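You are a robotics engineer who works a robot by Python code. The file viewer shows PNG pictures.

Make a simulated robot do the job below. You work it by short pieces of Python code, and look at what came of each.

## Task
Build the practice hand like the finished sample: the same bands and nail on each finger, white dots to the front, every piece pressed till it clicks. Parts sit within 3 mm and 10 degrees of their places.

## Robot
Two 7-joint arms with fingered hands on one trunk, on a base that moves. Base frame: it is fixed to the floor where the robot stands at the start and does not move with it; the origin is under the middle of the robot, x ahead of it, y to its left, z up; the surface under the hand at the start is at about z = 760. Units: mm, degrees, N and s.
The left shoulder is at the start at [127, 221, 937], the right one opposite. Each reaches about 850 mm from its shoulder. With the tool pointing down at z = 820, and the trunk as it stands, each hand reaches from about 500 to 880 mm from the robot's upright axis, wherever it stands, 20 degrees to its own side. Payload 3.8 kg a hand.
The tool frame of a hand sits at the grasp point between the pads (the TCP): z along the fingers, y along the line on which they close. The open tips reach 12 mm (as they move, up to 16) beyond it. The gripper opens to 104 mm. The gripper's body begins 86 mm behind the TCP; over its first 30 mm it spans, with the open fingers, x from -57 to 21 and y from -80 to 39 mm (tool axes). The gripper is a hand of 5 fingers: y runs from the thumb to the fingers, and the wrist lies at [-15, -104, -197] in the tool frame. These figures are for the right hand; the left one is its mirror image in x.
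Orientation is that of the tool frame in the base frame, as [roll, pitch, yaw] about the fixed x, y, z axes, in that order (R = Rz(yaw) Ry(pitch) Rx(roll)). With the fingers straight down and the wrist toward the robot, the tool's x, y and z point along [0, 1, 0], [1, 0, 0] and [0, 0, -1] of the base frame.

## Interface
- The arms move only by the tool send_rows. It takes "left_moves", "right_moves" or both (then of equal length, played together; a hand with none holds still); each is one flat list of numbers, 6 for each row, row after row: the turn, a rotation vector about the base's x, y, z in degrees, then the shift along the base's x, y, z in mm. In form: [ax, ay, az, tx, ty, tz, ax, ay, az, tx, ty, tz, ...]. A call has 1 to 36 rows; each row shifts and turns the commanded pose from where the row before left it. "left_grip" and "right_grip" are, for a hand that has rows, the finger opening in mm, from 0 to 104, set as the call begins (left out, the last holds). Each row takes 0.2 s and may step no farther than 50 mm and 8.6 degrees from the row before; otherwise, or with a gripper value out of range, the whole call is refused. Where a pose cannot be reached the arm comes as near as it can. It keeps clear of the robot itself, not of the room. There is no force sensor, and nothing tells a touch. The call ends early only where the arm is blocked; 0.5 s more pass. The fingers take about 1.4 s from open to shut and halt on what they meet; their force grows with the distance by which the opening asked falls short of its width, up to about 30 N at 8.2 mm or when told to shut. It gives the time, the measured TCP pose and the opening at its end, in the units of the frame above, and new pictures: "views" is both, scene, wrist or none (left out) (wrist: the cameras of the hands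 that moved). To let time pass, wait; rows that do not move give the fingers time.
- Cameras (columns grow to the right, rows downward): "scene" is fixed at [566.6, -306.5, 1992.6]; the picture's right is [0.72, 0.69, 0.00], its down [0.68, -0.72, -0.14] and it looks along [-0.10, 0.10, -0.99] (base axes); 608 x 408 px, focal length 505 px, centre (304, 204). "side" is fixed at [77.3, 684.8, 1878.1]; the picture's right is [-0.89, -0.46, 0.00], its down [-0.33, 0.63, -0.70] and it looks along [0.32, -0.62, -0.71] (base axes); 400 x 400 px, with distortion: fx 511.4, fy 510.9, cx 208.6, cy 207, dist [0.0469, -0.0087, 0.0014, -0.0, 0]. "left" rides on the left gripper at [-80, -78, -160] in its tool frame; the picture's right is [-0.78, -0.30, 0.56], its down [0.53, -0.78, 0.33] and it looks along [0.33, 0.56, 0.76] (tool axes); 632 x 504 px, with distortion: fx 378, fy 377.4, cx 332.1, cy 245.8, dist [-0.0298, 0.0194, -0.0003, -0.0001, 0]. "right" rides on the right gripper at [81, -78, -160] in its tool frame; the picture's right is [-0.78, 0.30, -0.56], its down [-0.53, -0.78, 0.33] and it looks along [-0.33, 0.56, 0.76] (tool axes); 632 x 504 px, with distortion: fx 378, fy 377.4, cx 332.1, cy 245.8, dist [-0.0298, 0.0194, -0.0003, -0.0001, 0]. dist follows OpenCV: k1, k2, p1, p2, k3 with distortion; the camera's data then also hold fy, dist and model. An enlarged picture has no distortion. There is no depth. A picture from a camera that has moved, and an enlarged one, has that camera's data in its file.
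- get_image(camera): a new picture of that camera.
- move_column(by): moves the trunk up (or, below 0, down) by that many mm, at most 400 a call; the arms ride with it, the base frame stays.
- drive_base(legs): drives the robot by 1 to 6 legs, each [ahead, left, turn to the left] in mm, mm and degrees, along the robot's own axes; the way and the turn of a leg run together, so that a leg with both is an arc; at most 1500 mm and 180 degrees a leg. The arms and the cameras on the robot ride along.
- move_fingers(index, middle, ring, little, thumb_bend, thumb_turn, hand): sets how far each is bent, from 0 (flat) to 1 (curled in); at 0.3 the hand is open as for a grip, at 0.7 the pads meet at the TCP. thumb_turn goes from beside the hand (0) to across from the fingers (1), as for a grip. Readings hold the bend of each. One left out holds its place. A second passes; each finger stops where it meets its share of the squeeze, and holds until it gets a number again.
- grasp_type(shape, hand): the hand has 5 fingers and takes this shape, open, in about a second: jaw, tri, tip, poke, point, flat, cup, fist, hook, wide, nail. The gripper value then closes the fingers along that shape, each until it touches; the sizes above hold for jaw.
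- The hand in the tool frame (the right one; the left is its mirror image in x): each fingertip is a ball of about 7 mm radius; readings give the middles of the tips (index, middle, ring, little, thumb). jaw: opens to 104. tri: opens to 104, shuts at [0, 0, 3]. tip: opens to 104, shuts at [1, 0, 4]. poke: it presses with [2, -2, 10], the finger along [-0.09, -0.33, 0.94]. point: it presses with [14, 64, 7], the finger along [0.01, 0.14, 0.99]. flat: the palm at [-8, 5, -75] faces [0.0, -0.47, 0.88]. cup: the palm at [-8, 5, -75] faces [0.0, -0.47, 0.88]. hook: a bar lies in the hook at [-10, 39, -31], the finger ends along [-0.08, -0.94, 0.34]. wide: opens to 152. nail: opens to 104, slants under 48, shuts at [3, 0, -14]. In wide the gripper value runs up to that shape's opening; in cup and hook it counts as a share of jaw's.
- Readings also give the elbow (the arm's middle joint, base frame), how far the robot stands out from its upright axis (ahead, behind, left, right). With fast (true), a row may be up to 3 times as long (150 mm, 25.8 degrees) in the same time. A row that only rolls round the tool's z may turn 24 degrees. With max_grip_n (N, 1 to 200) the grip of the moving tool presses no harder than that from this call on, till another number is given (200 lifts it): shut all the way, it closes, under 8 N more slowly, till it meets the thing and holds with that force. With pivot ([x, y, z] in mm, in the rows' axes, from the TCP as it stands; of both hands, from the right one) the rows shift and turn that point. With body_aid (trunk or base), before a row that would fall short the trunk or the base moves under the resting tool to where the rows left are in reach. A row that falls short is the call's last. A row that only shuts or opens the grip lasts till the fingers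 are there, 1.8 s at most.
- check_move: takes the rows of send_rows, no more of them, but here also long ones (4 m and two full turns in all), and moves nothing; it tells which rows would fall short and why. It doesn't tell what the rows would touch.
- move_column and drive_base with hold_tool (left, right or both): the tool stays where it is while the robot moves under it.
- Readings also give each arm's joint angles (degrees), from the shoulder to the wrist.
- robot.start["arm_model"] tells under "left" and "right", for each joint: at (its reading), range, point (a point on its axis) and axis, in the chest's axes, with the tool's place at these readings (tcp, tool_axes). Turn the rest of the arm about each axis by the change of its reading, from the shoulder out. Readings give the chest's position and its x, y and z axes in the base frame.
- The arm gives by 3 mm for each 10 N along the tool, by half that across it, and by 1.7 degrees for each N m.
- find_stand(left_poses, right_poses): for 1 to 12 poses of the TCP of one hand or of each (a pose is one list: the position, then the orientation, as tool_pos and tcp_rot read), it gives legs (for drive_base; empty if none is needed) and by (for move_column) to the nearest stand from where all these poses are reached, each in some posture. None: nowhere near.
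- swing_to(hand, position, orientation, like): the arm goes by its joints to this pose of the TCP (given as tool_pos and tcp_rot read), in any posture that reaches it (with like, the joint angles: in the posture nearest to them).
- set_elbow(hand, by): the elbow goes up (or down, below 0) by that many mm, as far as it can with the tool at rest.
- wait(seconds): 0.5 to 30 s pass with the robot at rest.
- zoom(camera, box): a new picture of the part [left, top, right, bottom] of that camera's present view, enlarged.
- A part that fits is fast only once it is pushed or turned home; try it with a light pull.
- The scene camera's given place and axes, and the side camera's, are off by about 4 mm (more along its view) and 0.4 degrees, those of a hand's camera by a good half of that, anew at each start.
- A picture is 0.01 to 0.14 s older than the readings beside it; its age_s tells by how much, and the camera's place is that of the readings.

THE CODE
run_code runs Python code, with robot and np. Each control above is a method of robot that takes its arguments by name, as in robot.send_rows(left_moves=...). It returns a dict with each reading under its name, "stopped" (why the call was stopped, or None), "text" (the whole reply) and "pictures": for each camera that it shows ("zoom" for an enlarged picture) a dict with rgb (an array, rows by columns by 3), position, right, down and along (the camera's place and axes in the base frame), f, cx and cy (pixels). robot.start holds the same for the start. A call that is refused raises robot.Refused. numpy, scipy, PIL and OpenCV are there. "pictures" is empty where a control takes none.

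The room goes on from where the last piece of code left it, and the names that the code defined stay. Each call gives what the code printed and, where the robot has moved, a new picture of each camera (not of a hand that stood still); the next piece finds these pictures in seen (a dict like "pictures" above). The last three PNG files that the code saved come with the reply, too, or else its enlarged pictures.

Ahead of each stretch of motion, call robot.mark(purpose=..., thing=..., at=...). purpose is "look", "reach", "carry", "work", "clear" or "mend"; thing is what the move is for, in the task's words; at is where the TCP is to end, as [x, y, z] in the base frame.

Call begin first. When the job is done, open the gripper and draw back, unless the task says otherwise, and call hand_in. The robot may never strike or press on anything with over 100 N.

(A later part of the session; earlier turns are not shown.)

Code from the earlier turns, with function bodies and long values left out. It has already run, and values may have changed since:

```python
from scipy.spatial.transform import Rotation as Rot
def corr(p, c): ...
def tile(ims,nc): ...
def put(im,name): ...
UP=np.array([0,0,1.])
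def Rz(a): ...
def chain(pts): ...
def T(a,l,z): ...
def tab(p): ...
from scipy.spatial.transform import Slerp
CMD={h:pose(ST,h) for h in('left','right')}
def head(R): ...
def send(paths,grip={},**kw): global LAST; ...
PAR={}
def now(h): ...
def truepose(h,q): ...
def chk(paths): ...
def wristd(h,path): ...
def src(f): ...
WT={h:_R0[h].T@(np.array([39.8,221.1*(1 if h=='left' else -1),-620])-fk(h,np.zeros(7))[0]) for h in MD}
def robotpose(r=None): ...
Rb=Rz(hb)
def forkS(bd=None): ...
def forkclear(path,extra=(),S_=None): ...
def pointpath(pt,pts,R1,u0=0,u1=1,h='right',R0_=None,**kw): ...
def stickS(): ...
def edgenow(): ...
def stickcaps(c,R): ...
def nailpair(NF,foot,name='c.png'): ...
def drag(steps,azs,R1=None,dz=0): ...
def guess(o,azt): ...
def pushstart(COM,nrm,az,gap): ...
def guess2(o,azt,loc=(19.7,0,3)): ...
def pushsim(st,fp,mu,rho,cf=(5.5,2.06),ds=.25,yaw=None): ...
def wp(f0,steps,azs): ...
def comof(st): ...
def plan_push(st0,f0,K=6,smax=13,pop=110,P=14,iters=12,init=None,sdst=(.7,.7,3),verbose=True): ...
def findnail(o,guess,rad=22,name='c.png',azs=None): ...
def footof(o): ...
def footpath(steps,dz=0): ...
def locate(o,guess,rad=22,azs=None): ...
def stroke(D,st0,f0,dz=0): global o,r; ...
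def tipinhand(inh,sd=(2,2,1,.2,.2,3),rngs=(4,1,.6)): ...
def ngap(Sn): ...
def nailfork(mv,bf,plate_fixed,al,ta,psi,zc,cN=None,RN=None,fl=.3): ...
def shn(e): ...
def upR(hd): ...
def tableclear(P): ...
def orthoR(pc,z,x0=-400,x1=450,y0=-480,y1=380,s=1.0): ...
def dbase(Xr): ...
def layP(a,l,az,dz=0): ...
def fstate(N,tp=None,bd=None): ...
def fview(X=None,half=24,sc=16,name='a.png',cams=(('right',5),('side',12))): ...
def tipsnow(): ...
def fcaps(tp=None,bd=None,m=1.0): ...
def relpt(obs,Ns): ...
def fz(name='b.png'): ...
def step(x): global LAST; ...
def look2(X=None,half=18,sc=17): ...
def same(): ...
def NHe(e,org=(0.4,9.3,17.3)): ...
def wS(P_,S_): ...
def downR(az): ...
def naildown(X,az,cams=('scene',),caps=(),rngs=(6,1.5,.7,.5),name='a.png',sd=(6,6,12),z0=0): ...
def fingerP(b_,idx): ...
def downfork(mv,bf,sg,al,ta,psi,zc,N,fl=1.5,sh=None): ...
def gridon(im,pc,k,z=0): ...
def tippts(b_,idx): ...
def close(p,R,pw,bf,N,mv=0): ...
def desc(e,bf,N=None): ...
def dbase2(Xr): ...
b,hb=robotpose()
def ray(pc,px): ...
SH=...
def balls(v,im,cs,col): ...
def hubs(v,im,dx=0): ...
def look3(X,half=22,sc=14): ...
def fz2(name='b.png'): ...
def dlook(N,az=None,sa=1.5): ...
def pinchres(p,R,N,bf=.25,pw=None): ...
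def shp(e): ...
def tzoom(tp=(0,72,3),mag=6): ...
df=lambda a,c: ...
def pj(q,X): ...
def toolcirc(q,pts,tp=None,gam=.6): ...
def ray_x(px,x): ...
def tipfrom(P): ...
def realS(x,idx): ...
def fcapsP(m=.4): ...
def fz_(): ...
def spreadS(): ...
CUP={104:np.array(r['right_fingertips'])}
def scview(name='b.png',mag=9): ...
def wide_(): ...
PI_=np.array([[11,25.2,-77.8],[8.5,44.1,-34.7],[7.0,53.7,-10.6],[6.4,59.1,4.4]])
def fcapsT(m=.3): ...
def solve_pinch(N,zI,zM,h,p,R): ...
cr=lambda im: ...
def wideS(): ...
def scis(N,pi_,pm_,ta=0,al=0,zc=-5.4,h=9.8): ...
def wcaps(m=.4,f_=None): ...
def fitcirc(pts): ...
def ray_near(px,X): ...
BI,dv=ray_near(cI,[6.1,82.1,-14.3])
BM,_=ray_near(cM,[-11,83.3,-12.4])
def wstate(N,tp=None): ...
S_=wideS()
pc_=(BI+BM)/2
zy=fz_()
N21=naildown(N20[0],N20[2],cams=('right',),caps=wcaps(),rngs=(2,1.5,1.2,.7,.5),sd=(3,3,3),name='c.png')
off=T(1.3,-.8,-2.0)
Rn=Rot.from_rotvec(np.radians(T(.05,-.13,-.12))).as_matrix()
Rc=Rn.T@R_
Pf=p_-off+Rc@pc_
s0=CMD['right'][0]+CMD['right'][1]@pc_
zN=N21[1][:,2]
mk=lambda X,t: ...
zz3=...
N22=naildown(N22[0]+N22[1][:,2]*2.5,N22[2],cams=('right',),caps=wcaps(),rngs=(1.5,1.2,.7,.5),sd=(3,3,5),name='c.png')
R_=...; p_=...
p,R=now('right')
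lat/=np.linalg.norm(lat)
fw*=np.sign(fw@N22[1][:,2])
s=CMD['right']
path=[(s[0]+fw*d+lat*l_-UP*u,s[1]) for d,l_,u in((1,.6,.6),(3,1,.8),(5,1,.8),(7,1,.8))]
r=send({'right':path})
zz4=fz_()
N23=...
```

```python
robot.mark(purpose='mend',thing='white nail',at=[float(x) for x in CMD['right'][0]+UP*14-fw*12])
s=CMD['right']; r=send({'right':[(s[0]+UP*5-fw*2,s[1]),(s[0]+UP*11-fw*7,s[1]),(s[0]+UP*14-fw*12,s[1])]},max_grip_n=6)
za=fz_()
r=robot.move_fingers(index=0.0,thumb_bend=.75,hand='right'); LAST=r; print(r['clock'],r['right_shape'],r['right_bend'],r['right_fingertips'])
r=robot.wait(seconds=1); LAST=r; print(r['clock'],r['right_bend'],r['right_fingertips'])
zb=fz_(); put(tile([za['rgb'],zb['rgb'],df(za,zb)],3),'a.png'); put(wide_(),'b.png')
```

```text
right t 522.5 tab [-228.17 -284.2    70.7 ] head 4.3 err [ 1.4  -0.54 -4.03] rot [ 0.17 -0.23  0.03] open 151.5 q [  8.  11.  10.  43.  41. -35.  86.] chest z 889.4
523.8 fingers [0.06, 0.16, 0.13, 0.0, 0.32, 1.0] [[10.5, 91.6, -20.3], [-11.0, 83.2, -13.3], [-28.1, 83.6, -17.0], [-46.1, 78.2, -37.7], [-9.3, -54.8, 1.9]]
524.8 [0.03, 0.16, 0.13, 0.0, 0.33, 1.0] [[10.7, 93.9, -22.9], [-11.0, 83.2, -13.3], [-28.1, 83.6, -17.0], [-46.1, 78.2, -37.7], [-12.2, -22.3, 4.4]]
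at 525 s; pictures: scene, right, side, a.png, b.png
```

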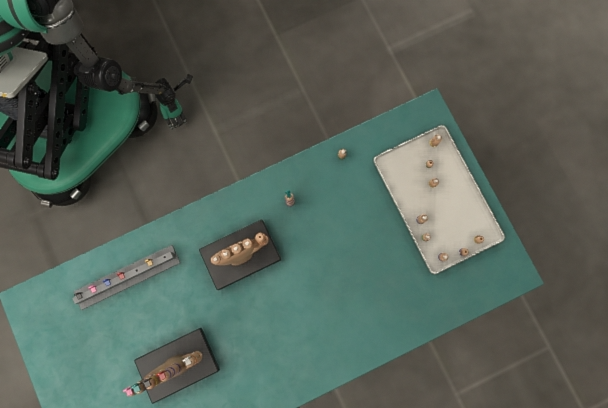

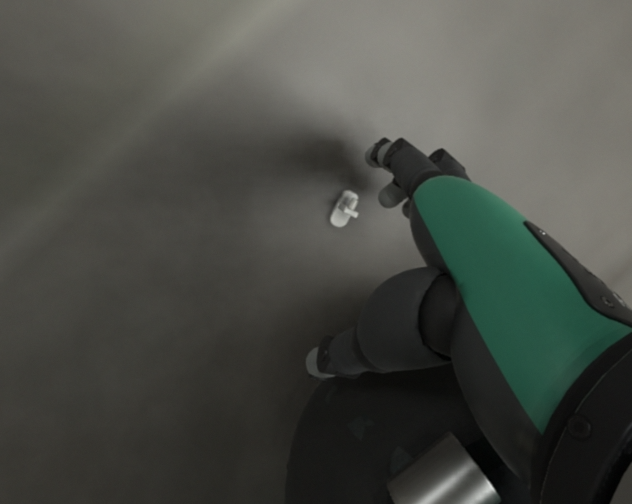

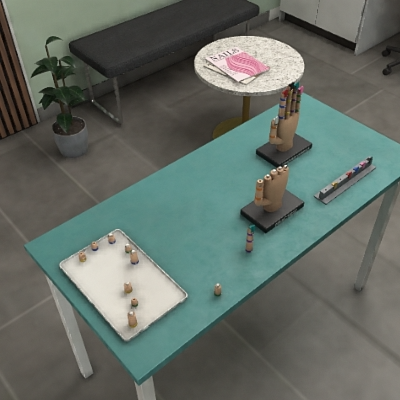

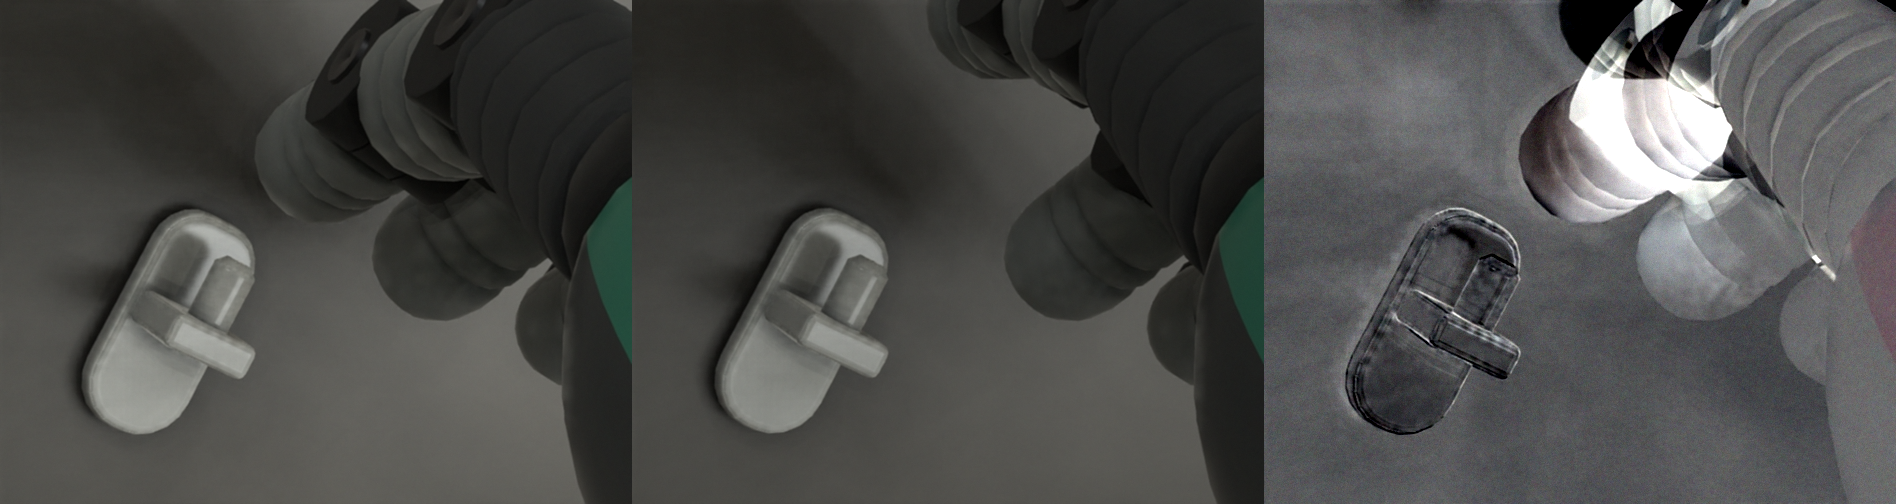

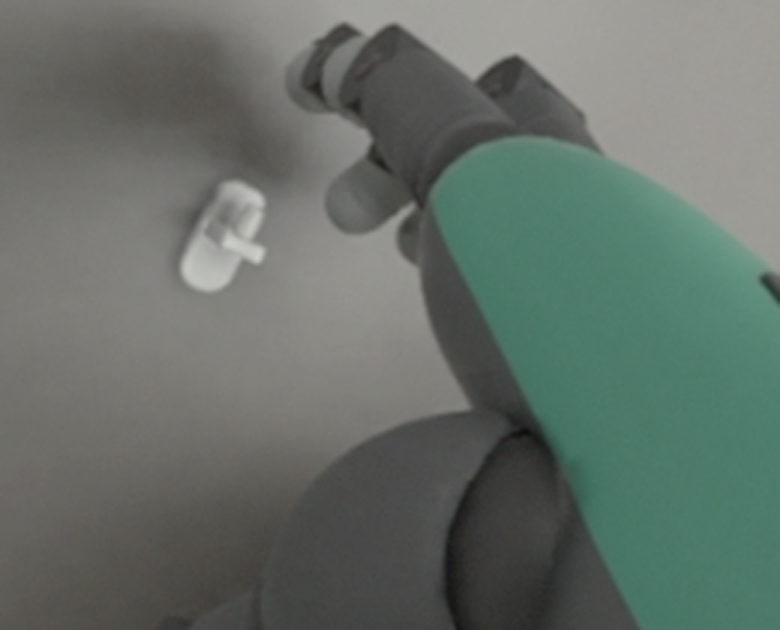

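```python
r=robot.get_image(camera='right')
print(r['text'][:1800])
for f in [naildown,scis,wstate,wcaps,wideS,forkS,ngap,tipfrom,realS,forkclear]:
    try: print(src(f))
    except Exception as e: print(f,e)
from PIL import Image
Image.fromarray(r['pictures']['right']['rgb']).save('cur.png')
```

```text
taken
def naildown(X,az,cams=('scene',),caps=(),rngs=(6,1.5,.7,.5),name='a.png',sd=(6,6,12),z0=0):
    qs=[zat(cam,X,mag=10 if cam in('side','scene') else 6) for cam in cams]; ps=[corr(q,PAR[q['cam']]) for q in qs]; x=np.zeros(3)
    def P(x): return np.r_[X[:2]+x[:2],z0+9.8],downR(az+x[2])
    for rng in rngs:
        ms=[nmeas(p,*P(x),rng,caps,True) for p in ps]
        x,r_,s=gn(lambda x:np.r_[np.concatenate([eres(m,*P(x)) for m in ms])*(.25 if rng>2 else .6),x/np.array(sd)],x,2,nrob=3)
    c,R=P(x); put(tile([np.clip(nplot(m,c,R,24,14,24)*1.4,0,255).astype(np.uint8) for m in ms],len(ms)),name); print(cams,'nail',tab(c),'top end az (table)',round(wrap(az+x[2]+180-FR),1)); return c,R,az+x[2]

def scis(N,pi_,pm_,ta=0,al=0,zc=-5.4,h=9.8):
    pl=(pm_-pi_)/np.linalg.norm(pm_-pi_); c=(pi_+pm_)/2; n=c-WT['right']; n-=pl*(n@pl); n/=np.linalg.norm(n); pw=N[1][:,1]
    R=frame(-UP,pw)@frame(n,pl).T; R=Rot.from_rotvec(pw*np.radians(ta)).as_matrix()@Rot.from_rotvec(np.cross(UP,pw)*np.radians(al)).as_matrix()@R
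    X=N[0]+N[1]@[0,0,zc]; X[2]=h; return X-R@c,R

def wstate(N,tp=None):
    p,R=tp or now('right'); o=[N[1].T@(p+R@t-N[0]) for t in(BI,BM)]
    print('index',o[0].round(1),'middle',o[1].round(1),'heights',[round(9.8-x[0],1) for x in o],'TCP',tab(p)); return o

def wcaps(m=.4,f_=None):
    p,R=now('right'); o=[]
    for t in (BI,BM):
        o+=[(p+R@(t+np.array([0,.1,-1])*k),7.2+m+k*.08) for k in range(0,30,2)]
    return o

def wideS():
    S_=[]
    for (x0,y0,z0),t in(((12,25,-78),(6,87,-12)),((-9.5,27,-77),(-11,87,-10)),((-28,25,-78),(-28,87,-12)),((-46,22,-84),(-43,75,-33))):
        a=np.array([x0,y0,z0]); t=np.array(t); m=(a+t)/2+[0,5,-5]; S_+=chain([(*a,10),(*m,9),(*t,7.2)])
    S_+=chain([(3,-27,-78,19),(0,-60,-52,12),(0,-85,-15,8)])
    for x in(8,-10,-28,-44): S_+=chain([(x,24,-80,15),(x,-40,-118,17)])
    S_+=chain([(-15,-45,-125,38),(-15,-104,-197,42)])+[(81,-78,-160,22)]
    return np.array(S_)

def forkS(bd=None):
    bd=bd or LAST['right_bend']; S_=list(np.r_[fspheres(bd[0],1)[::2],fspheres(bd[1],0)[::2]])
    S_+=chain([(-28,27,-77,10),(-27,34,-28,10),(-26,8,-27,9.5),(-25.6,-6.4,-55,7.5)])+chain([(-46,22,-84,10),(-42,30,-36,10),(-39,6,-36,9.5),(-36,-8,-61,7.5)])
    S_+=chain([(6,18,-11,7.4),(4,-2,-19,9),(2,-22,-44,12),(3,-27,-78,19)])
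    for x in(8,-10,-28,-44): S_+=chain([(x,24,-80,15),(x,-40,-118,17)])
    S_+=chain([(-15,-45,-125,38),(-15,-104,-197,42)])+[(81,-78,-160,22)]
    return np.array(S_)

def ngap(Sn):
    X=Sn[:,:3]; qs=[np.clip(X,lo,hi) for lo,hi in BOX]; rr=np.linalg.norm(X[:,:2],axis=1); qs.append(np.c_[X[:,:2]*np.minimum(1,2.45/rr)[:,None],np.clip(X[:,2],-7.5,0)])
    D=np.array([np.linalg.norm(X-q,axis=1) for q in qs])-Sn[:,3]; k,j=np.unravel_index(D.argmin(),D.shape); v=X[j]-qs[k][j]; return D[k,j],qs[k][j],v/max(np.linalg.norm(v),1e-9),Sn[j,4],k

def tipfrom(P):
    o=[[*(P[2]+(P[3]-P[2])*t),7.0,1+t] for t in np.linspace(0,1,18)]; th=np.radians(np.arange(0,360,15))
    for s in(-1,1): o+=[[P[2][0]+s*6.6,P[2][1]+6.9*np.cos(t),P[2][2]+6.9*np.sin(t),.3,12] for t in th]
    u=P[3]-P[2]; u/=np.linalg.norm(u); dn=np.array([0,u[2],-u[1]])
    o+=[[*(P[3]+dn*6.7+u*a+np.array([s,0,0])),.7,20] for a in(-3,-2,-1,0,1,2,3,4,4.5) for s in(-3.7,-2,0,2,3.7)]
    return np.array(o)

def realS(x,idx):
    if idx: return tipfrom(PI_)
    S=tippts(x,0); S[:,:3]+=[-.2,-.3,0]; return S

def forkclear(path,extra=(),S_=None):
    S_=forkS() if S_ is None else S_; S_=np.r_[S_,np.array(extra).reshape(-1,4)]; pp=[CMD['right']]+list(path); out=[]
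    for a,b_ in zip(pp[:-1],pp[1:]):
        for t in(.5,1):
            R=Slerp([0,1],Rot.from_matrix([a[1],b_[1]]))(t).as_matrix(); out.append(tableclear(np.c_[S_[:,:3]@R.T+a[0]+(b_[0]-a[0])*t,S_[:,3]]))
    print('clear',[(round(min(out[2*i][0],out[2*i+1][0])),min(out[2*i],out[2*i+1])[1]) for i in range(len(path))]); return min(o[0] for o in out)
at 525 s; pictures: cur.png
```

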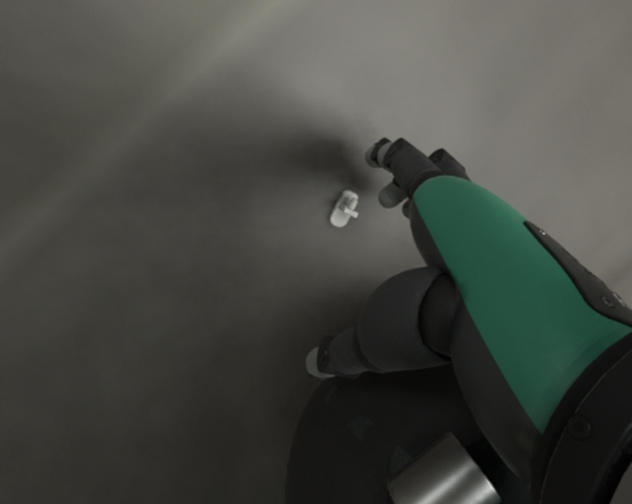

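```python
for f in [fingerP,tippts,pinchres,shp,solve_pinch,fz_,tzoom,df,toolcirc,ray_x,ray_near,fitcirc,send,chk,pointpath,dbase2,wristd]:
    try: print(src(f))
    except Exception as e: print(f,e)
print('CUP',CUP); print('PI_',PI_); print(BI,BM)
for bb in (0,.05,.1,.15,.2,.25,.3,.35,.4,.5):
    o=[]
    for idx in (1,0):
        P=fingerP(bb,idx); u=P[3]-P[2]; o.append((P[3].round(1),round(np.degrees(np.arctan2(u[1],u[2])),1),round(np.linalg.norm(P[3]-WT['right']),1)))
    print(bb,o)
print({k:v for k,v in LAST.items() if k.startswith('right')})
```

```text
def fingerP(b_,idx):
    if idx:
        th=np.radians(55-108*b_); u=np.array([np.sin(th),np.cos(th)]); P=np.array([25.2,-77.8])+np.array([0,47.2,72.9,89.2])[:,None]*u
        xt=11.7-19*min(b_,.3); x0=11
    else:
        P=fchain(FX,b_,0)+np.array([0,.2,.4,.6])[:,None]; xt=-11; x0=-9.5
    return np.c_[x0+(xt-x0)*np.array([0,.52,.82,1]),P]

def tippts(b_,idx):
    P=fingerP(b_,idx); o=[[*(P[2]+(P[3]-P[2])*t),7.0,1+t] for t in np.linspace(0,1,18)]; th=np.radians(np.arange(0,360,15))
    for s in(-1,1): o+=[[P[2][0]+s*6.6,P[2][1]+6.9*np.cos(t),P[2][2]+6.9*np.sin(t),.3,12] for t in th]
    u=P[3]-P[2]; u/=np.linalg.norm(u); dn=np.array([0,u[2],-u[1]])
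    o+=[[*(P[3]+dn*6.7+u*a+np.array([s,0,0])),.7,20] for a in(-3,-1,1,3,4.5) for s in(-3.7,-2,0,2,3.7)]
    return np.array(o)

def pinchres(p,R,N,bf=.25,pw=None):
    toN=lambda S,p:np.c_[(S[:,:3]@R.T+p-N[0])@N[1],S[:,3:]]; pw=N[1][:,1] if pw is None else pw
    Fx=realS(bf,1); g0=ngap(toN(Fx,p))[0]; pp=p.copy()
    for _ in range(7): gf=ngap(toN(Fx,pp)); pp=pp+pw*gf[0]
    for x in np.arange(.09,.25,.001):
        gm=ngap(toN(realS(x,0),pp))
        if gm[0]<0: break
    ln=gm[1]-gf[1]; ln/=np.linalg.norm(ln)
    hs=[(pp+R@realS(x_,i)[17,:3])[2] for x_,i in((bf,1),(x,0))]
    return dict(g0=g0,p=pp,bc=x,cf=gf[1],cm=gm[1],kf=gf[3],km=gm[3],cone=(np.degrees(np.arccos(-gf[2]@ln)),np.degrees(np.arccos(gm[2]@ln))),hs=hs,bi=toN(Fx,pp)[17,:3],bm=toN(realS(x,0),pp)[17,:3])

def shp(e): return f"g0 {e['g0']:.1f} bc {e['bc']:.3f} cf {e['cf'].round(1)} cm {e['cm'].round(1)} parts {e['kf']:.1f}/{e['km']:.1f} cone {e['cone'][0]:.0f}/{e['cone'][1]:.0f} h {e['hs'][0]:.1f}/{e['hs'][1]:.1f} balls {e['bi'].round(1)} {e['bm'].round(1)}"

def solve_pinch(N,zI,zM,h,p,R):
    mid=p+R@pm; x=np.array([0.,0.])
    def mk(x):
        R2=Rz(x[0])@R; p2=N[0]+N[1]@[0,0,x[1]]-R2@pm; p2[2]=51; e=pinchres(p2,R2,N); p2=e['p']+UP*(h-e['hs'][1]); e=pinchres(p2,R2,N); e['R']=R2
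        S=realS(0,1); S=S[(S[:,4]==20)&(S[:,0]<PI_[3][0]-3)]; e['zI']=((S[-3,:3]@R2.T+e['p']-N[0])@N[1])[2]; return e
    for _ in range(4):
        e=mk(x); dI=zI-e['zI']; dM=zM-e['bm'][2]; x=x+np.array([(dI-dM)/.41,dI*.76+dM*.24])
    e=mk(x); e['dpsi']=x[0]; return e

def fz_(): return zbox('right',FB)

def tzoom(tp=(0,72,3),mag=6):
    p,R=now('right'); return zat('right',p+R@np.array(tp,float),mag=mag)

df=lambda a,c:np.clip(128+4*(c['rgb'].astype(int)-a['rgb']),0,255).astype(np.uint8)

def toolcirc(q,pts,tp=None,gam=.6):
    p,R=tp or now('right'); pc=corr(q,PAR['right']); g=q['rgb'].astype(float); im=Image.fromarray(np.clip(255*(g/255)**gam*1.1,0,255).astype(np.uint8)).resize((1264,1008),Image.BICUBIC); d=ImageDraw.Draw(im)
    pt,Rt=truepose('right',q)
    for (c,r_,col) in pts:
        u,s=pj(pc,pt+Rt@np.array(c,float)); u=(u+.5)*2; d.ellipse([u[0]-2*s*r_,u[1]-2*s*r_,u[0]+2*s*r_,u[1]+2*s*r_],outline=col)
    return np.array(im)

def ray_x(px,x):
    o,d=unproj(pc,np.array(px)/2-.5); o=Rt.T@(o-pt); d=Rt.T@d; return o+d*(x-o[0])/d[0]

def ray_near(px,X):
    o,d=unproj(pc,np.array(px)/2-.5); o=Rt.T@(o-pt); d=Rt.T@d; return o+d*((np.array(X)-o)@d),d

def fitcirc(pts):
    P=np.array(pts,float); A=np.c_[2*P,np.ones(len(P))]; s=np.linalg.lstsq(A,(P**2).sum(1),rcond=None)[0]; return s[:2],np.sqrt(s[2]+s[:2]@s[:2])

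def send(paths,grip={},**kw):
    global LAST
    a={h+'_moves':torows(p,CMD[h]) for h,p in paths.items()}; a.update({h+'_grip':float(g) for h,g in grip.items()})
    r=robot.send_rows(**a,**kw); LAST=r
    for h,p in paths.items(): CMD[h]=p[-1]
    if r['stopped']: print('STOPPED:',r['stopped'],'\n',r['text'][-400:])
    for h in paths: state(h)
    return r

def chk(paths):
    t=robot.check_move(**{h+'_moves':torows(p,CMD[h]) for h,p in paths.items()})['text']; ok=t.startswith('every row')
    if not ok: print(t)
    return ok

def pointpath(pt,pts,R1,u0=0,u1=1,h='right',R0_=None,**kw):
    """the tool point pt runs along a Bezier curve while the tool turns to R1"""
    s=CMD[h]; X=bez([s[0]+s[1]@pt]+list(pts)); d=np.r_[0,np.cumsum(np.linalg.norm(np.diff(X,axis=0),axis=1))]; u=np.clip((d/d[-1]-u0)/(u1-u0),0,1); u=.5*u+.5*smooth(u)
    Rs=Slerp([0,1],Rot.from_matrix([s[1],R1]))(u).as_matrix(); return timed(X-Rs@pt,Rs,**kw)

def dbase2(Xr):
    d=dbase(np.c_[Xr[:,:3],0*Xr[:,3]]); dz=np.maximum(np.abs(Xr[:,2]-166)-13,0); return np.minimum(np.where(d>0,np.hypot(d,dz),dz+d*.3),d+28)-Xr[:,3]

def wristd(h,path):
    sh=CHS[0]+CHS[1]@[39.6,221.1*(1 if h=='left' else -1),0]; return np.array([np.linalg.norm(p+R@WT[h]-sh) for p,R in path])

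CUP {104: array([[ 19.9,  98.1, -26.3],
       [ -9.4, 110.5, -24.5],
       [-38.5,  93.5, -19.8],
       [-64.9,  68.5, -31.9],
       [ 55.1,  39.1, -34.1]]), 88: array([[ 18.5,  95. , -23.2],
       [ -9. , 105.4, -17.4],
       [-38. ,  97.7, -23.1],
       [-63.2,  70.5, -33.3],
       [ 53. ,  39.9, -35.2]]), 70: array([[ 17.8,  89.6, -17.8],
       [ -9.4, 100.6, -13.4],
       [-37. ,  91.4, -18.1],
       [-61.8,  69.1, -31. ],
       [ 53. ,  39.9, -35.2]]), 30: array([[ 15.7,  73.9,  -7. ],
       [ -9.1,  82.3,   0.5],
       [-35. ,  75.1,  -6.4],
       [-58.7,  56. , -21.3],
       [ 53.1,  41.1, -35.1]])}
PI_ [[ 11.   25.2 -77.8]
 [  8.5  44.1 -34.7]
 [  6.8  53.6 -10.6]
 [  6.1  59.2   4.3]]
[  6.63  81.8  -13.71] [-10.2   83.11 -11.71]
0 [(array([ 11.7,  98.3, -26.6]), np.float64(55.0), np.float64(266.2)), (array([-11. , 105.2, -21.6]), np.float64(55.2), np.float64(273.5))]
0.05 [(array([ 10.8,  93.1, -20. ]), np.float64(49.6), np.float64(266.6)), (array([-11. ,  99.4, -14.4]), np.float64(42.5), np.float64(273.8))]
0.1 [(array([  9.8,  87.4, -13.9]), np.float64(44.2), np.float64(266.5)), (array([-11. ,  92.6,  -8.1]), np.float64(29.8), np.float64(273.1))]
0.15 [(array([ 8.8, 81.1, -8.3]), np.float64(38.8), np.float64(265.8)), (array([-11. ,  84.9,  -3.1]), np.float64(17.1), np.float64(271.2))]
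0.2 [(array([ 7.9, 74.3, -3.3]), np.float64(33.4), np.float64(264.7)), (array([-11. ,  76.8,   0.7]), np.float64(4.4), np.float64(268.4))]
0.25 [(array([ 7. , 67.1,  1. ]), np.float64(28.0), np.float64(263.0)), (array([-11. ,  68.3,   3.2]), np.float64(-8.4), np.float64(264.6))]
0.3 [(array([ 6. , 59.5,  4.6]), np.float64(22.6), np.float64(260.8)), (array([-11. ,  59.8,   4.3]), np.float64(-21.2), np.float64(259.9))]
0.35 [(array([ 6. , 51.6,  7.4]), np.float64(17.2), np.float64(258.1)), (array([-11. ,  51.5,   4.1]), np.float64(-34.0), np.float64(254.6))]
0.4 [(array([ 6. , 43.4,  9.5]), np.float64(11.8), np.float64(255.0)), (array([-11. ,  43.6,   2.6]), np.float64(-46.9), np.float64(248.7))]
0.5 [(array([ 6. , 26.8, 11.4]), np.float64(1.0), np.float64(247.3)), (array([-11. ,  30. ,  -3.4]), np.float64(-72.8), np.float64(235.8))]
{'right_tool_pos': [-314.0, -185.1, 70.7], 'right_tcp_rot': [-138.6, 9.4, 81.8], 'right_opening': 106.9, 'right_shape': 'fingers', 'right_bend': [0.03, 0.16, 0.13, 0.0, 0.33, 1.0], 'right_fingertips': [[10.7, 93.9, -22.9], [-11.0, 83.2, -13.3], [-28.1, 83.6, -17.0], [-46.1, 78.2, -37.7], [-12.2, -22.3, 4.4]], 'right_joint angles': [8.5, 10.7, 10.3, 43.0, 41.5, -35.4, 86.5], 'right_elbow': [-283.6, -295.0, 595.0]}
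at 525 s; pictures: none, as the robot has not moved
```

```python
N=N23
p,R=now('right'); print('wrist z',(p+R@WT['right'])[2], 'cmd',tab(CMD['right'][0]),head(CMD['right'][1]))
print('nail',tab(N[0]),'shoulder',tab(SH))
pI=PI_[3].copy(); 
bb=.2; pM=fingerP(bb,0)[3]; print(np.linalg.norm(pM-pI)); pm=(pI+pM)/2
print('b',b,'hb',hb, robotpose() if callable(robotpose) else None)
for ta in (-20,-10,0,10,20):
  for al in (0,8):
    p1,R1=scis(N,pI,pM,ta,al,2.2,11.5)
    S_=forkS([.3,.15]); W_=S_[:,:3]@R1.T+p1
    Rb=Rz(hb) 
    d=dbase2(np.c_[(W_-np.r_[b[:2],0])@Rb,S_[:,3]])
    e=pinchres(p1,R1,N)
    print(ta,al,'head',round(head(R1),1),'D',round(np.linalg.norm(p1+R1@WT['right']-SH),1),'base',d.min().round(1),'tcp',tab(p1),shp(e))
```

```text
wrist z 289.09642438034336 cmd [-229.57 -283.66   74.73] 4.151938762832032
nail [-177.1  -283.84    9.8 ] shoulder [-263.85 -371.03  870.6 ]
24.782765402303383
b [-491.6 -496.6    0. ] hb 121.0 (array([-491.7, -496.5,    0. ]), 121.0)
-20 0 head -41.8 D 667.8 base 58.6 tcp [-216.86 -246.21   53.16] g0 -0.7 bc 0.187 cf [ 2.3 -5.4  2.9] cm [-1.2  5.4  1. ] parts 20.0/2.0 cone 20/20 h 11.5/11.0 balls [ -1.7 -14.1   2.2] [-1.2 12.3  1. ]
-20 8 head -41.6 D 654.2 base 51.4 tcp [-212.96 -249.98   59.35] g0 -0.7 bc 0.189 cf [ 1.7 -5.4  2.7] cm [0.5 5.4 1.9] parts 20.0/2.0 cone 8/8 h 13.1/9.3 balls [ -3.3 -13.5   1.6] [ 0.5 12.4  1.9]
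-10 0 head -35.8 D 645.9 base 43.2 tcp [-223.29 -248.74   48.87] g0 -0.7 bc 0.187 cf [ 2.3 -5.4  2.2] cm [-1.4  5.4  0.9] parts 20.0/2.0 cone 20/20 h 11.5/11.2 balls [ -1.7 -14.1   2.2] [-1.4 12.3  0.9]
-10 8 head -34.0 D 631.0 base 33.1 tcp [-220.43 -252.91   55.36] g0 -0.7 bc 0.189 cf [ 1.7 -5.4  2.1] cm [0.4 5.4 1.5] parts 20.0/2.0 cone 8/8 h 13.2/9.4 balls [ -3.4 -13.5   1.9] [ 0.4 12.4  1.5]
0 0 head -31.1 D 633.3 base 25.2 tcp [-228.94 -250.95   43.44] g0 -0.7 bc 0.187 cf [ 2.3 -5.4  1.5] cm [-1.6  5.4  0.9] parts 20.0/2.0 cone 20/20 h 11.5/11.4 balls [ -1.7 -14.1   2.2] [-1.6 12.3  0.9]
0 8 head -28.2 D 617.6 base 14.0 tcp [-227.14 -255.54   50.03] g0 -0.7 bc 0.189 cf [ 1.6 -5.4  1.5] cm [0.2 5.4 1.1] parts 20.0/2.0 cone 8/8 h 13.2/9.6 balls [ -3.4 -13.5   2.2] [ 0.2 12.4  1.1]
10 0 head -27.7 D 630.9 base 7.4 tcp [-233.62 -252.79   37.05] g0 -0.7 bc 0.187 cf [ 2.1 -5.4  0.8] cm [-1.9  5.4  0.9] parts 20.0/2.0 cone 20/20 h 11.5/11.7 balls [ -1.7 -14.1   2.2] [-1.9 12.3  0.9]
10 8 head -24.0 D 615.0 base -7.3 tcp [-232.89 -257.79   43.53] g0 -0.7 bc 0.189 cf [ 1.5 -5.4  0.9] cm [0.  5.4 0.8] parts 20.0/2.0 cone 8/8 h 13.2/9.8 balls [ -3.4 -13.5   2.5] [ 0.  12.4  0.8]
20 0 head -25.5 D 638.8 base 1.5 tcp [-237.2  -254.19   29.87] g0 -0.7 bc 0.187 cf [ 1.8 -5.4  0.2] cm [-2.1  5.4  0.9] parts 20.0/2.0 cone 20/20 h 11.5/11.9 balls [ -1.7 -14.1   2.2] [-2.1 12.3  0.9]
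20 8 head -21.1 D 623.5 base -17.3 tcp [-237.49 -259.6    36.06] g0 -0.7 bc 0.189 cf [ 1.2 -5.4  0.4] cm [-0.3  5.4  0.5] parts 20.0/2.0 cone 8/8 h 13.1/10.1 balls [ -3.3 -13.5   2.8] [-0.3 12.4  0.5]
at 525 s; pictures: none, as the robot has not moved
```

```python
pT,RT=scis(N,pI,pM,-1,8,2.2,11.5); e=pinchres(pT,RT,N); print(shp(e)); pT=e['p']-N[1][:,1]*2.0
hov=pT+UP*27-T(1.2,-.7,-2.3)
robot.mark(purpose='mend',thing='white nail',at=[float(v) for v in hov])
r=robot.grasp_type(shape='tri',hand='right'); LAST=r; print(r['right_fingertips'],r['right_opening'])
path=pointpath(pm,[hov+RT@pm],RT,vmax=20,wmax=6)
print(len(path),chk({'right':path}))
def baseclr(path,S_):
    return [round(float(dbase2(np.c_[(S_[:,:3]@R_.T+p_-np.r_[b[:2],0])@Rz(hb),S_[:,3]]).min())) for p_,R_ in path]
S1=np.r_[forkS([.3,.3]),np.array(chain([(3,-27,-78,19),(0,-55,-40,12),(0,-60,2,8)]))]
print(baseclr(path,S1),[round((S1[:,:3]@R_.T+p_)[:,2].min()) for p_,R_ in path])
```

```text
g0 -0.7 bc 0.189 cf [ 1.6 -5.4  1.5] cm [0.2 5.4 1.2] parts 20.0/2.0 cone 8/8 h 13.2/9.6 balls [ -3.4 -13.5   2.2] [ 0.2 12.4  1.2]
[[8.5, 60.6, 1.6], [-9.0, 60.1, 3.5], [-25.7, -8.1, -51.7], [-36.5, -8.2, -55.3], [-0.9, -59.0, 2.0]] 96.6
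7 True
[23, 21, 20, 19, 18, 17, 16] [34, 36, 37, 39, 40, 42, 43]
at 526 s; pictures: scene, right, side
```

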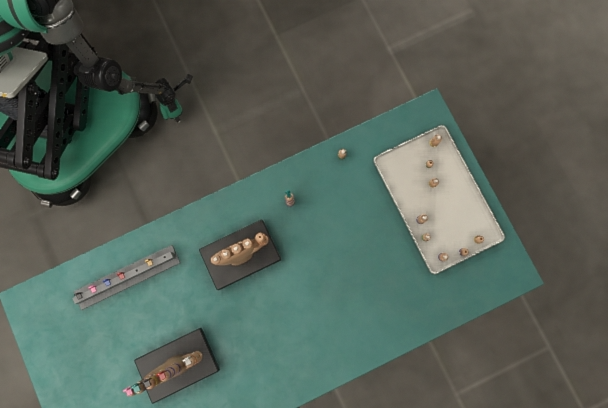

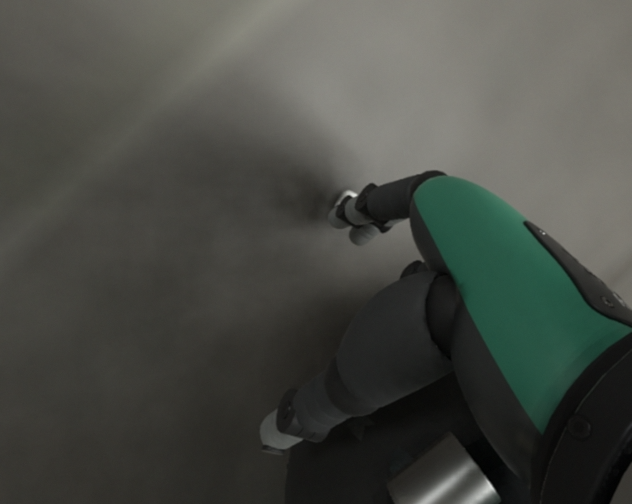

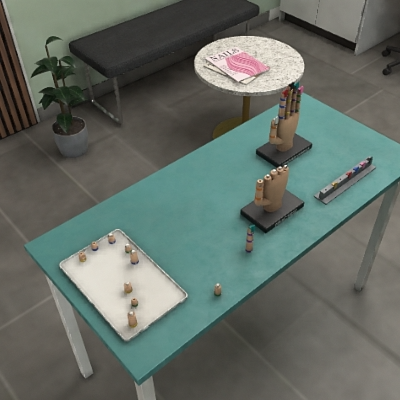

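```python
r=robot.grasp_type(shape='jaw',hand='right'); LAST=r
r=send({'right':path},max_grip_n=30); print(r['right_fingertips'],r['right_opening'])
r=robot.move_fingers(middle=.12,ring=1,little=1,thumb_bend=.7,hand='right'); LAST=r; print(r['right_fingertips'],r['right_bend'])
r=robot.wait(seconds=1); LAST=r; print(r['right_fingertips'],r['right_bend'])
N24=naildown(N[0],N[2],cams=('right',),caps=(),rngs=(3,1.5,.7,.5),name='a.png')
```

```text
right t 528.7 tab [-229.29 -252.66   76.9 ] head -28.7 err [-0.42 -1.03 -3.02] rot [ 0.02 -0.11 -0.01] open 101.3 q [  9.   8.  17.  47.  34. -42. 121.] chest z 889.2
[[6.7, 58.9, 2.5], [-10.7, 59.0, 4.2], [-28.0, 60.3, 0.9], [-42.6, 57.0, -19.9], [0.0, -60.1, 1.9]] 101.3
[[6.7, 58.9, 2.5], [-10.7, 89.0, -6.5], [-27.1, 5.1, -3.7], [-41.1, 8.3, -12.7], [6.7, -8.7, 2.7]] [0.3, 0.12, 0.72, 0.71, 0.72, 0.98]
[[6.7, 58.9, 2.5], [-11.2, 89.0, -4.6], [-23.5, -23.6, -34.7], [-33.4, -20.1, -34.5], [6.7, -8.7, 2.7]] [0.3, 0.12, 0.87, 0.84, 0.72, 0.98]
('right',) nail [-177.78 -284.65    9.8 ] top end az (table) -158.1
at 531 s; pictures: scene, right, side, a.png
```

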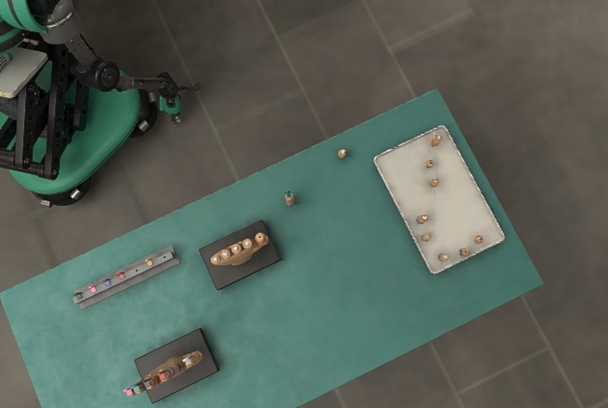

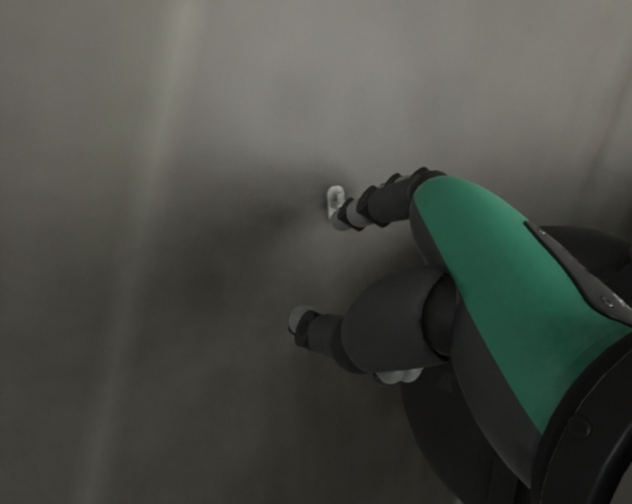

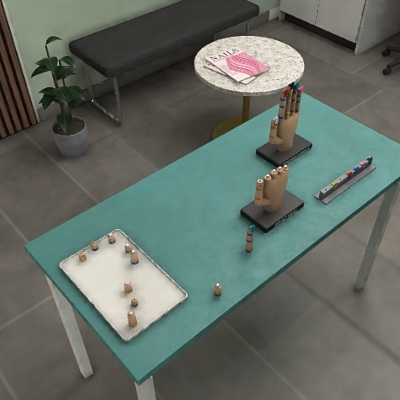

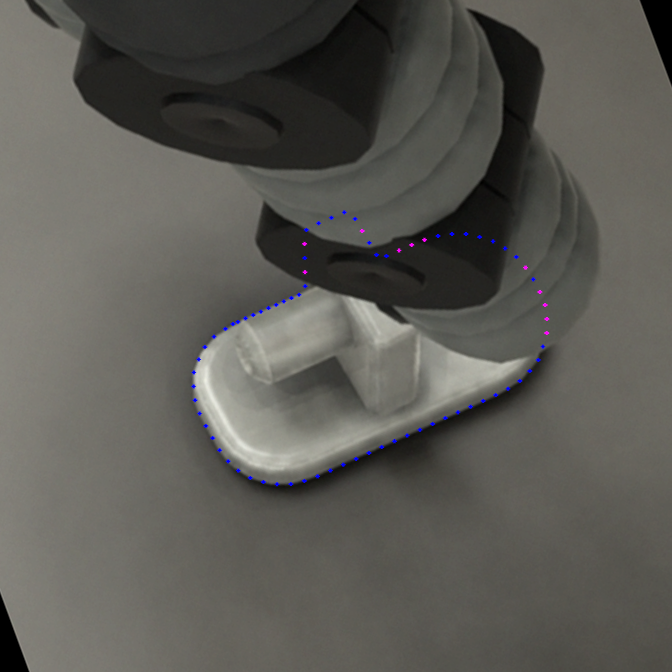

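```python
q=tzoom((6,55,-10),mag=5)
im=toolcirc(q,[((6.7,58.9,2.5),7,'red'),(PI_[3],7,'yellow'),(PI_[2]+[6.6,0,0],1,'yellow'),(PI_[1]+[7.5,0,0],1,'yellow'),((-11.2,89,-4.6),7,'cyan')])
Image.fromarray(im).save('a.png'); pc=corr(q,PAR['right']); pt,Rt=truepose('right',q)
```

```text
at 531 s; pictures: a.png
```

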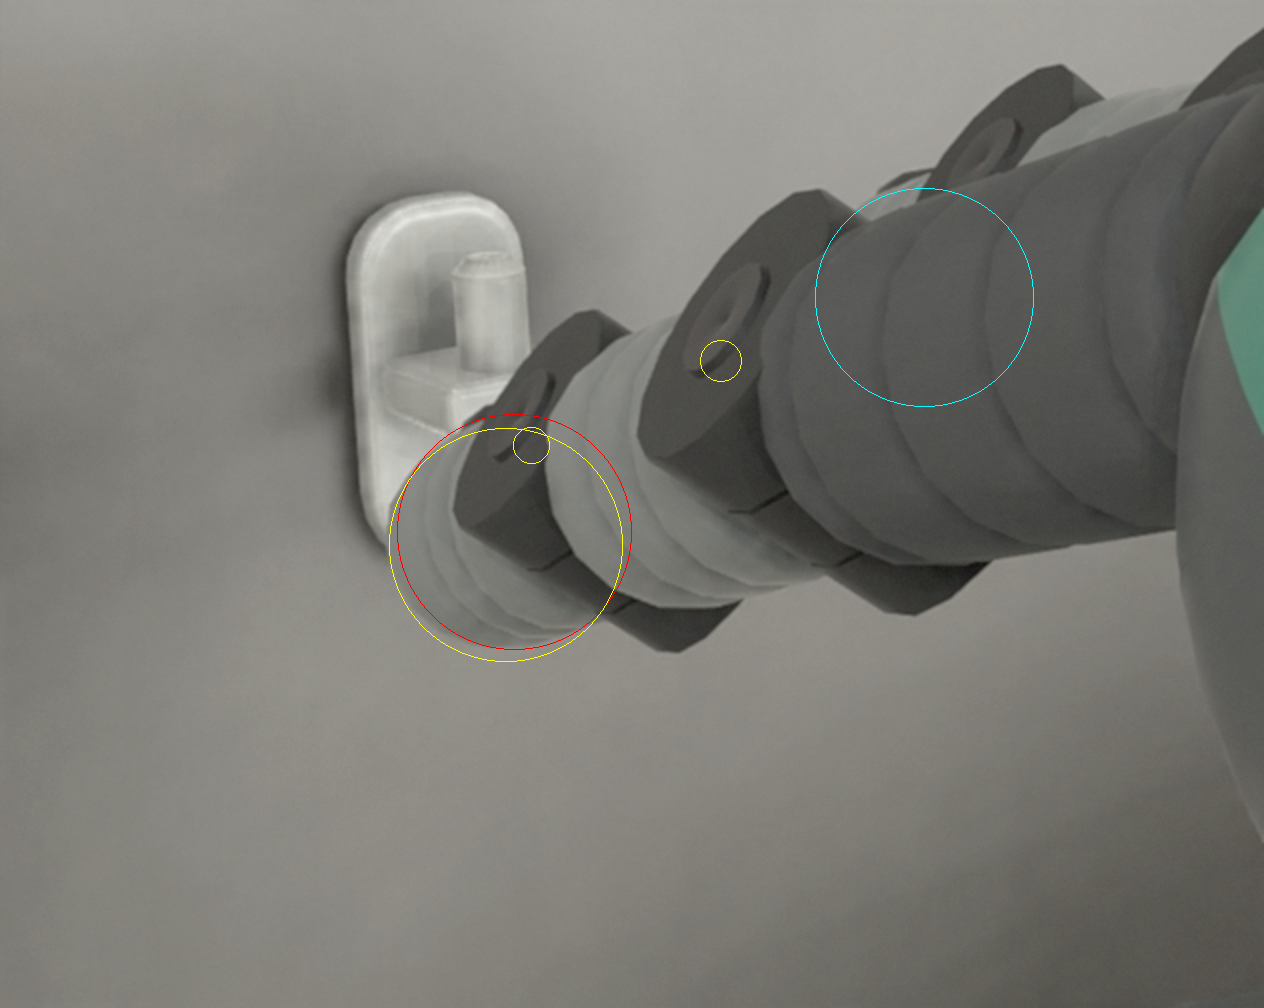

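```python
dip=ray_x((527,416),7.2+6.9); pip=ray_x((727,320),8.8+7.8); print(dip.round(1),pip.round(1))
c_,r_=fitcirc([(388,510),(387,540),(398,578),(420,610),(455,635),(500,648),(540,644),(404,478)]); print(c_,r_)
ball=ray_x(c_,6.7); print(ball.round(1))
u=np.array([6.7,58.9,2.5])-dip; print('distal',np.degrees(np.arctan2(u[1],u[2])),np.hypot(u[1],u[2])); u=dip-pip; print('mid',np.degrees(np.arctan2(u[1],u[2])),np.hypot(u[1],u[2]))
u=ball-dip; print('distal',np.degrees(np.arctan2(u[1],u[2])),np.hypot(u[1],u[2]))
# middle finger's hub
print(ray_x((985,160),-11+6.9).round(1), fingerP(.12,0).round(1))
```

```text
[ 14.1  55.5 -10.2] [ 16.6  46.2 -35. ]
[505.14 531.24] 116.8664110897026
[ 6.7 59.6  3.8]
distal 14.79229056972031 13.126439342762561
mid 20.549570860382104 26.49817418841215
distal 16.27804279453105 14.604268541880158
[ -4.1  86.3 -18.9] [[ -9.5  25.2 -77.1]
 [-10.3  65.  -44.3]
 [-10.7  82.1 -22.3]
 [-11.   89.6  -6. ]]
at 531 s; pictures: none, as the robot has not moved
```

```python
PI_=np.array([[11,25.2,-77.8],[8.7,46.0,-35],[7.2,55.3,-10.7],[6.7,59.4,3.6]]); pI=PI_[3].copy(); pm=(pI+pM)/2
N=N24
pn,Rn=now('right'); print(tab(pn),head(Rn))
for ta in (-4,-1,2):
  for al in (6,8,10):
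    p1,R1=scis(N,pI,pM,ta,al,2.2,11.5)
    e=solve_pinch(N,2.0,2.6,10.3,p1,R1)
    S_=forkS([.3,.15]); 
    print(ta,al,'head',round(head(e['R']),1),'D',round(np.linalg.norm(e['p']+e['R']@WT['right']-SH),1),'base',baseclr([(e['p'],e['R'])],S_),shp(e))
```

```text
[-229.62 -253.86   77.63] -28.652009004025473
-4 6 head -29.9 D 626.1 base [25] g0 -0.0 bc 0.192 cf [ 2.  -5.4  2.7] cm [-0.5  5.4  2.6] parts 20.0/2.0 cone 13/13 h 13.0/10.3 balls [ -3.2 -13.4   2.7] [-0.5 12.4  2.6]
-4 8 head -29.4 D 622.2 base [22] g0 0.0 bc 0.191 cf [-3.7 -5.4  0.3] cm [-0.5  5.4  2.6] parts 20.0/2.0 cone 20/20 h 14.0/10.3 balls [ -4.2 -13.4   2.7] [-0.5 12.4  2.6]
-4 10 head -28.5 D 618.5 base [19] g0 0.1 bc 0.191 cf [-3.6 -5.4  0.7] cm [-0.6  5.4  2.6] parts 20.0/2.0 cone 18/18 h 15.0/10.4 balls [ -5.2 -13.3   2.7] [-0.6 12.3  2.6]
-1 6 head -28.3 D 622.9 base [19] g0 -0.0 bc 0.192 cf [ 2.  -5.4  2.6] cm [-0.5  5.4  2.6] parts 20.0/2.0 cone 13/13 h 13.0/10.3 balls [ -3.2 -13.4   3. ] [-0.5 12.4  2.6]
-1 8 head -27.4 D 619.0 base [16] g0 0.0 bc 0.192 cf [-3.7 -5.4  0.4] cm [-0.5  5.4  2.6] parts 20.0/2.0 cone 20/20 h 13.9/10.3 balls [ -4.1 -13.4   3. ] [-0.5 12.3  2.6]
-1 10 head -26.9 D 615.4 base [13] g0 0.1 bc 0.191 cf [-3.5 -5.4  0.8] cm [-0.5  5.4  2.6] parts 20.0/2.0 cone 18/18 h 14.9/10.3 balls [ -5.1 -13.3   2.9] [-0.5 12.3  2.6]
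2 6 head -26.7 D 620.7 base [13] g0 -0.0 bc 0.192 cf [ 2.  -5.4  2.5] cm [-0.5  5.4  2.6] parts 20.0/2.0 cone 13/13 h 12.9/10.3 balls [ -3.1 -13.4   3.2] [-0.5 12.4  2.6]
2 8 head -25.9 D 616.8 base [10] g0 -0.1 bc 0.192 cf [-3.8 -5.4  0.6] cm [-0.5  5.4  2.6] parts 20.0/2.0 cone 20/20 h 13.8/10.3 balls [ -4.  -13.4   3.2] [-0.5 12.3  2.6]
2 10 head -25.5 D 613.3 base [7] g0 -0.0 bc 0.191 cf [-3.6 -5.4  1. ] cm [-0.5  5.4  2.6] parts 20.0/2.0 cone 18/18 h 14.8/10.3 balls [ -5.  -13.3   3.1] [-0.5 12.3  2.6]
at 531 s; pictures: none, as the robot has not moved
```

```python
def icaps(m=.6):
    p,R=now('right'); o=[]
    for a,c_,r0,r1 in ((PI_[3],PI_[2],7.2,9),(PI_[2],PI_[1],9,10),(PI_[1],PI_[0],10,10)):
        o+=[(p+R@(a+(c_-a)*t),r0+(r1-r0)*t+m) for t in np.linspace(0,1,10)]
    return o
N=naildown(N[0],N[2],cams=('right',),caps=icaps(),rngs=(1.5,.7,.5),name='a.png')
p1,R1=scis(N,pI,pM,0,7.7,2.2,11.5); E2=solve_pinch(N,2.0,2.6,10.4,p1,R1); print(shp(E2),np.linalg.norm(E2['p']+E2['R']@WT['right']-SH))
pn,Rn=now('right'); offc=pn-CMD['right'][0]; print('true-cmd',tab(offc)-tab(np.zeros(3)))
tgt=E2['p']-N[1][:,1]*2.0+UP*9-offc
path=pointpath(pm,[tgt+E2['R']@pm],E2['R'],vmax=8,wmax=3); print(len(path),chk({'right':path}))
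robot.mark(purpose='mend',thing='white nail',at=[float(v) for v in E2['p']])
r=send({'right':path},max_grip_n=6)
N=naildown(N[0],N[2],cams=('right',),caps=icaps(),rngs=(1.5,.7,.5),name='b.png')
pn,Rn=now('right'); e=pinchres(pn-UP*(pn[2]-E2['p'][2]),Rn,N); print(pn[2]-E2['p'][2],shp(e)); print(r['right_fingertips'])
```

```text
('right',) nail [-177.79 -284.66    9.8 ] top end az (table) -158.2
g0 -0.0 bc 0.192 cf [-3.8 -5.4  0.5] cm [-0.6  5.4  2.6] parts 20.0/2.0 cone 19/19 h 13.8/10.4 balls [ -4.  -13.4   3. ] [-0.6 12.3  2.6] 618.6096358452395
true-cmd [-0.75 -2.23 -2.29]
3 True
right t 532.0 tab [-229.63 -253.75   59.6 ] head -27.1 err [ 0.69 -1.03 -1.7 ] rot [ 0.25 -0.22 -0.22] open 52.9 q [ 16.  10.  16.  35.  34. -38. 116.] chest z 889.2
('right',) nail [-178.36 -282.34    9.8 ] top end az (table) -158.6
9.1197606861693 g0 1.9 bc 0.192 cf [-3.8 -5.4  0.3] cm [-0.6  5.4  2.3] parts 20.0/2.0 cone 20/20 h 13.9/10.4 balls [ -4.1 -13.4   2.8] [-0.6 12.3  2.3]
[[6.7, 58.9, 2.5], [-11.2, 89.0, -4.6], [-23.3, -24.0, -42.0], [-33.1, -21.1, -39.0], [6.7, -8.7, 2.7]]
at 532 s; pictures: scene, right, side, a.png, b.png
```

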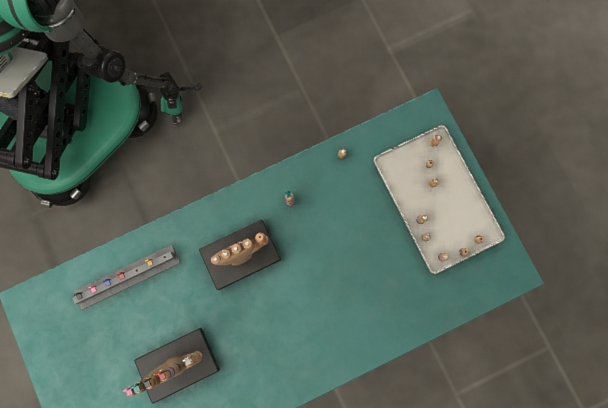

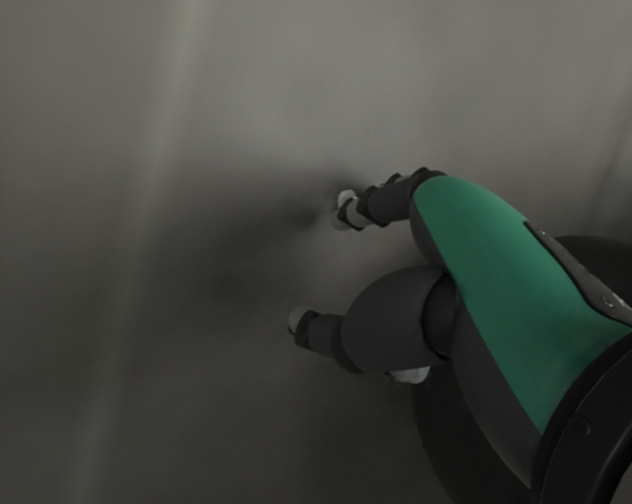

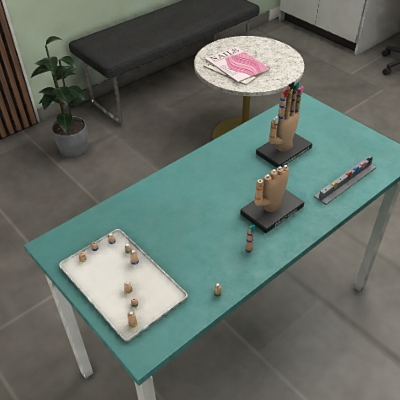

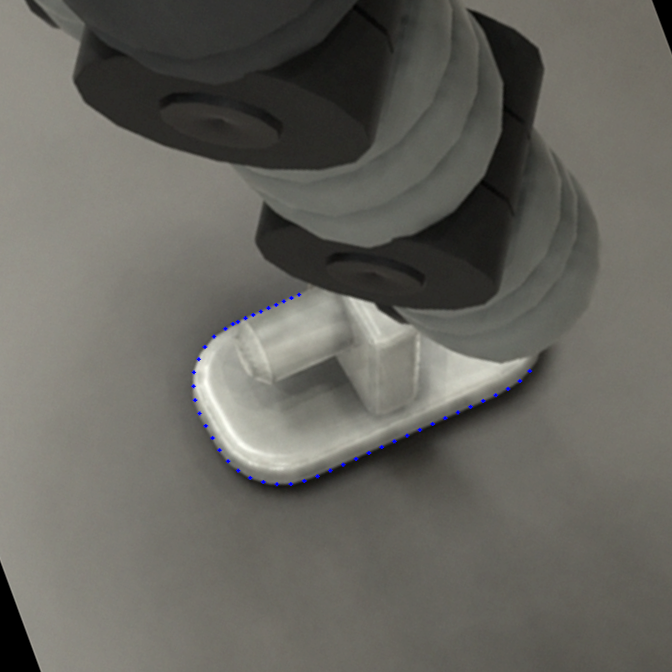

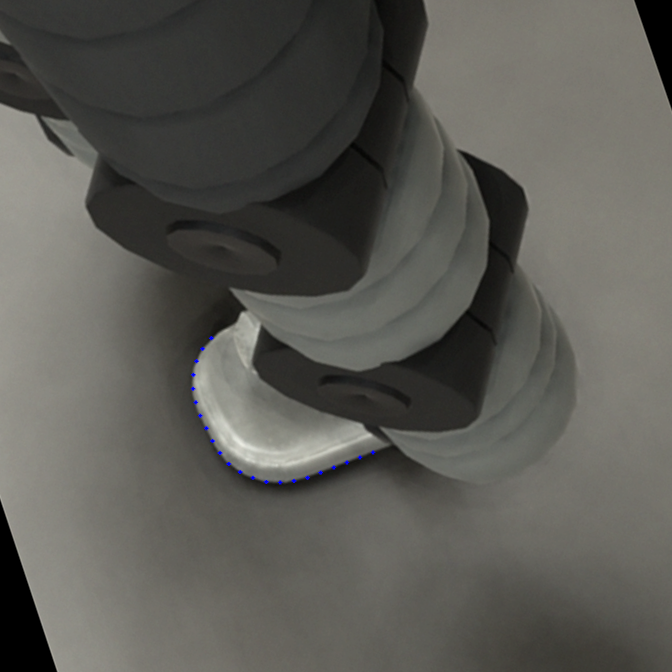

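```python
pf=pn-UP*9.0
for bb in (.1,.12,.14,.16,.18,.19,.2,.22): 
    X=pf+Rn@fingerP(bb,0)[3]; print(bb,X[2].round(1),(N[1].T@(X-N[0])).round(1))
print('reading tip', (pf+Rn@np.array(r['right_fingertips'][1]))[2])
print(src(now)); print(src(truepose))
print(np.array(r['right_tool_pos'])-CMD['right'][0], pn-CMD['right'][0])
```

```text
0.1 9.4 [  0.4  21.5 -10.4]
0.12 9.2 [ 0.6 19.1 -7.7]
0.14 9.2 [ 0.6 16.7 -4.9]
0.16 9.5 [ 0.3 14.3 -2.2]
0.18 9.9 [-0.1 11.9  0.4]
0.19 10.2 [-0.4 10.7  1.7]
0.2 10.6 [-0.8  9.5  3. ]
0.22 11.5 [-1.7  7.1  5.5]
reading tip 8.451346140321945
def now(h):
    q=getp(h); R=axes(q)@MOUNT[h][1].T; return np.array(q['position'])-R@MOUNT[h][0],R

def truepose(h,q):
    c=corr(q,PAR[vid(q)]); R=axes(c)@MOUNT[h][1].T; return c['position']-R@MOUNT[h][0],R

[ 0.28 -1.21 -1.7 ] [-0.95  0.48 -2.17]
at 532 s; pictures: none, as the robot has not moved
```

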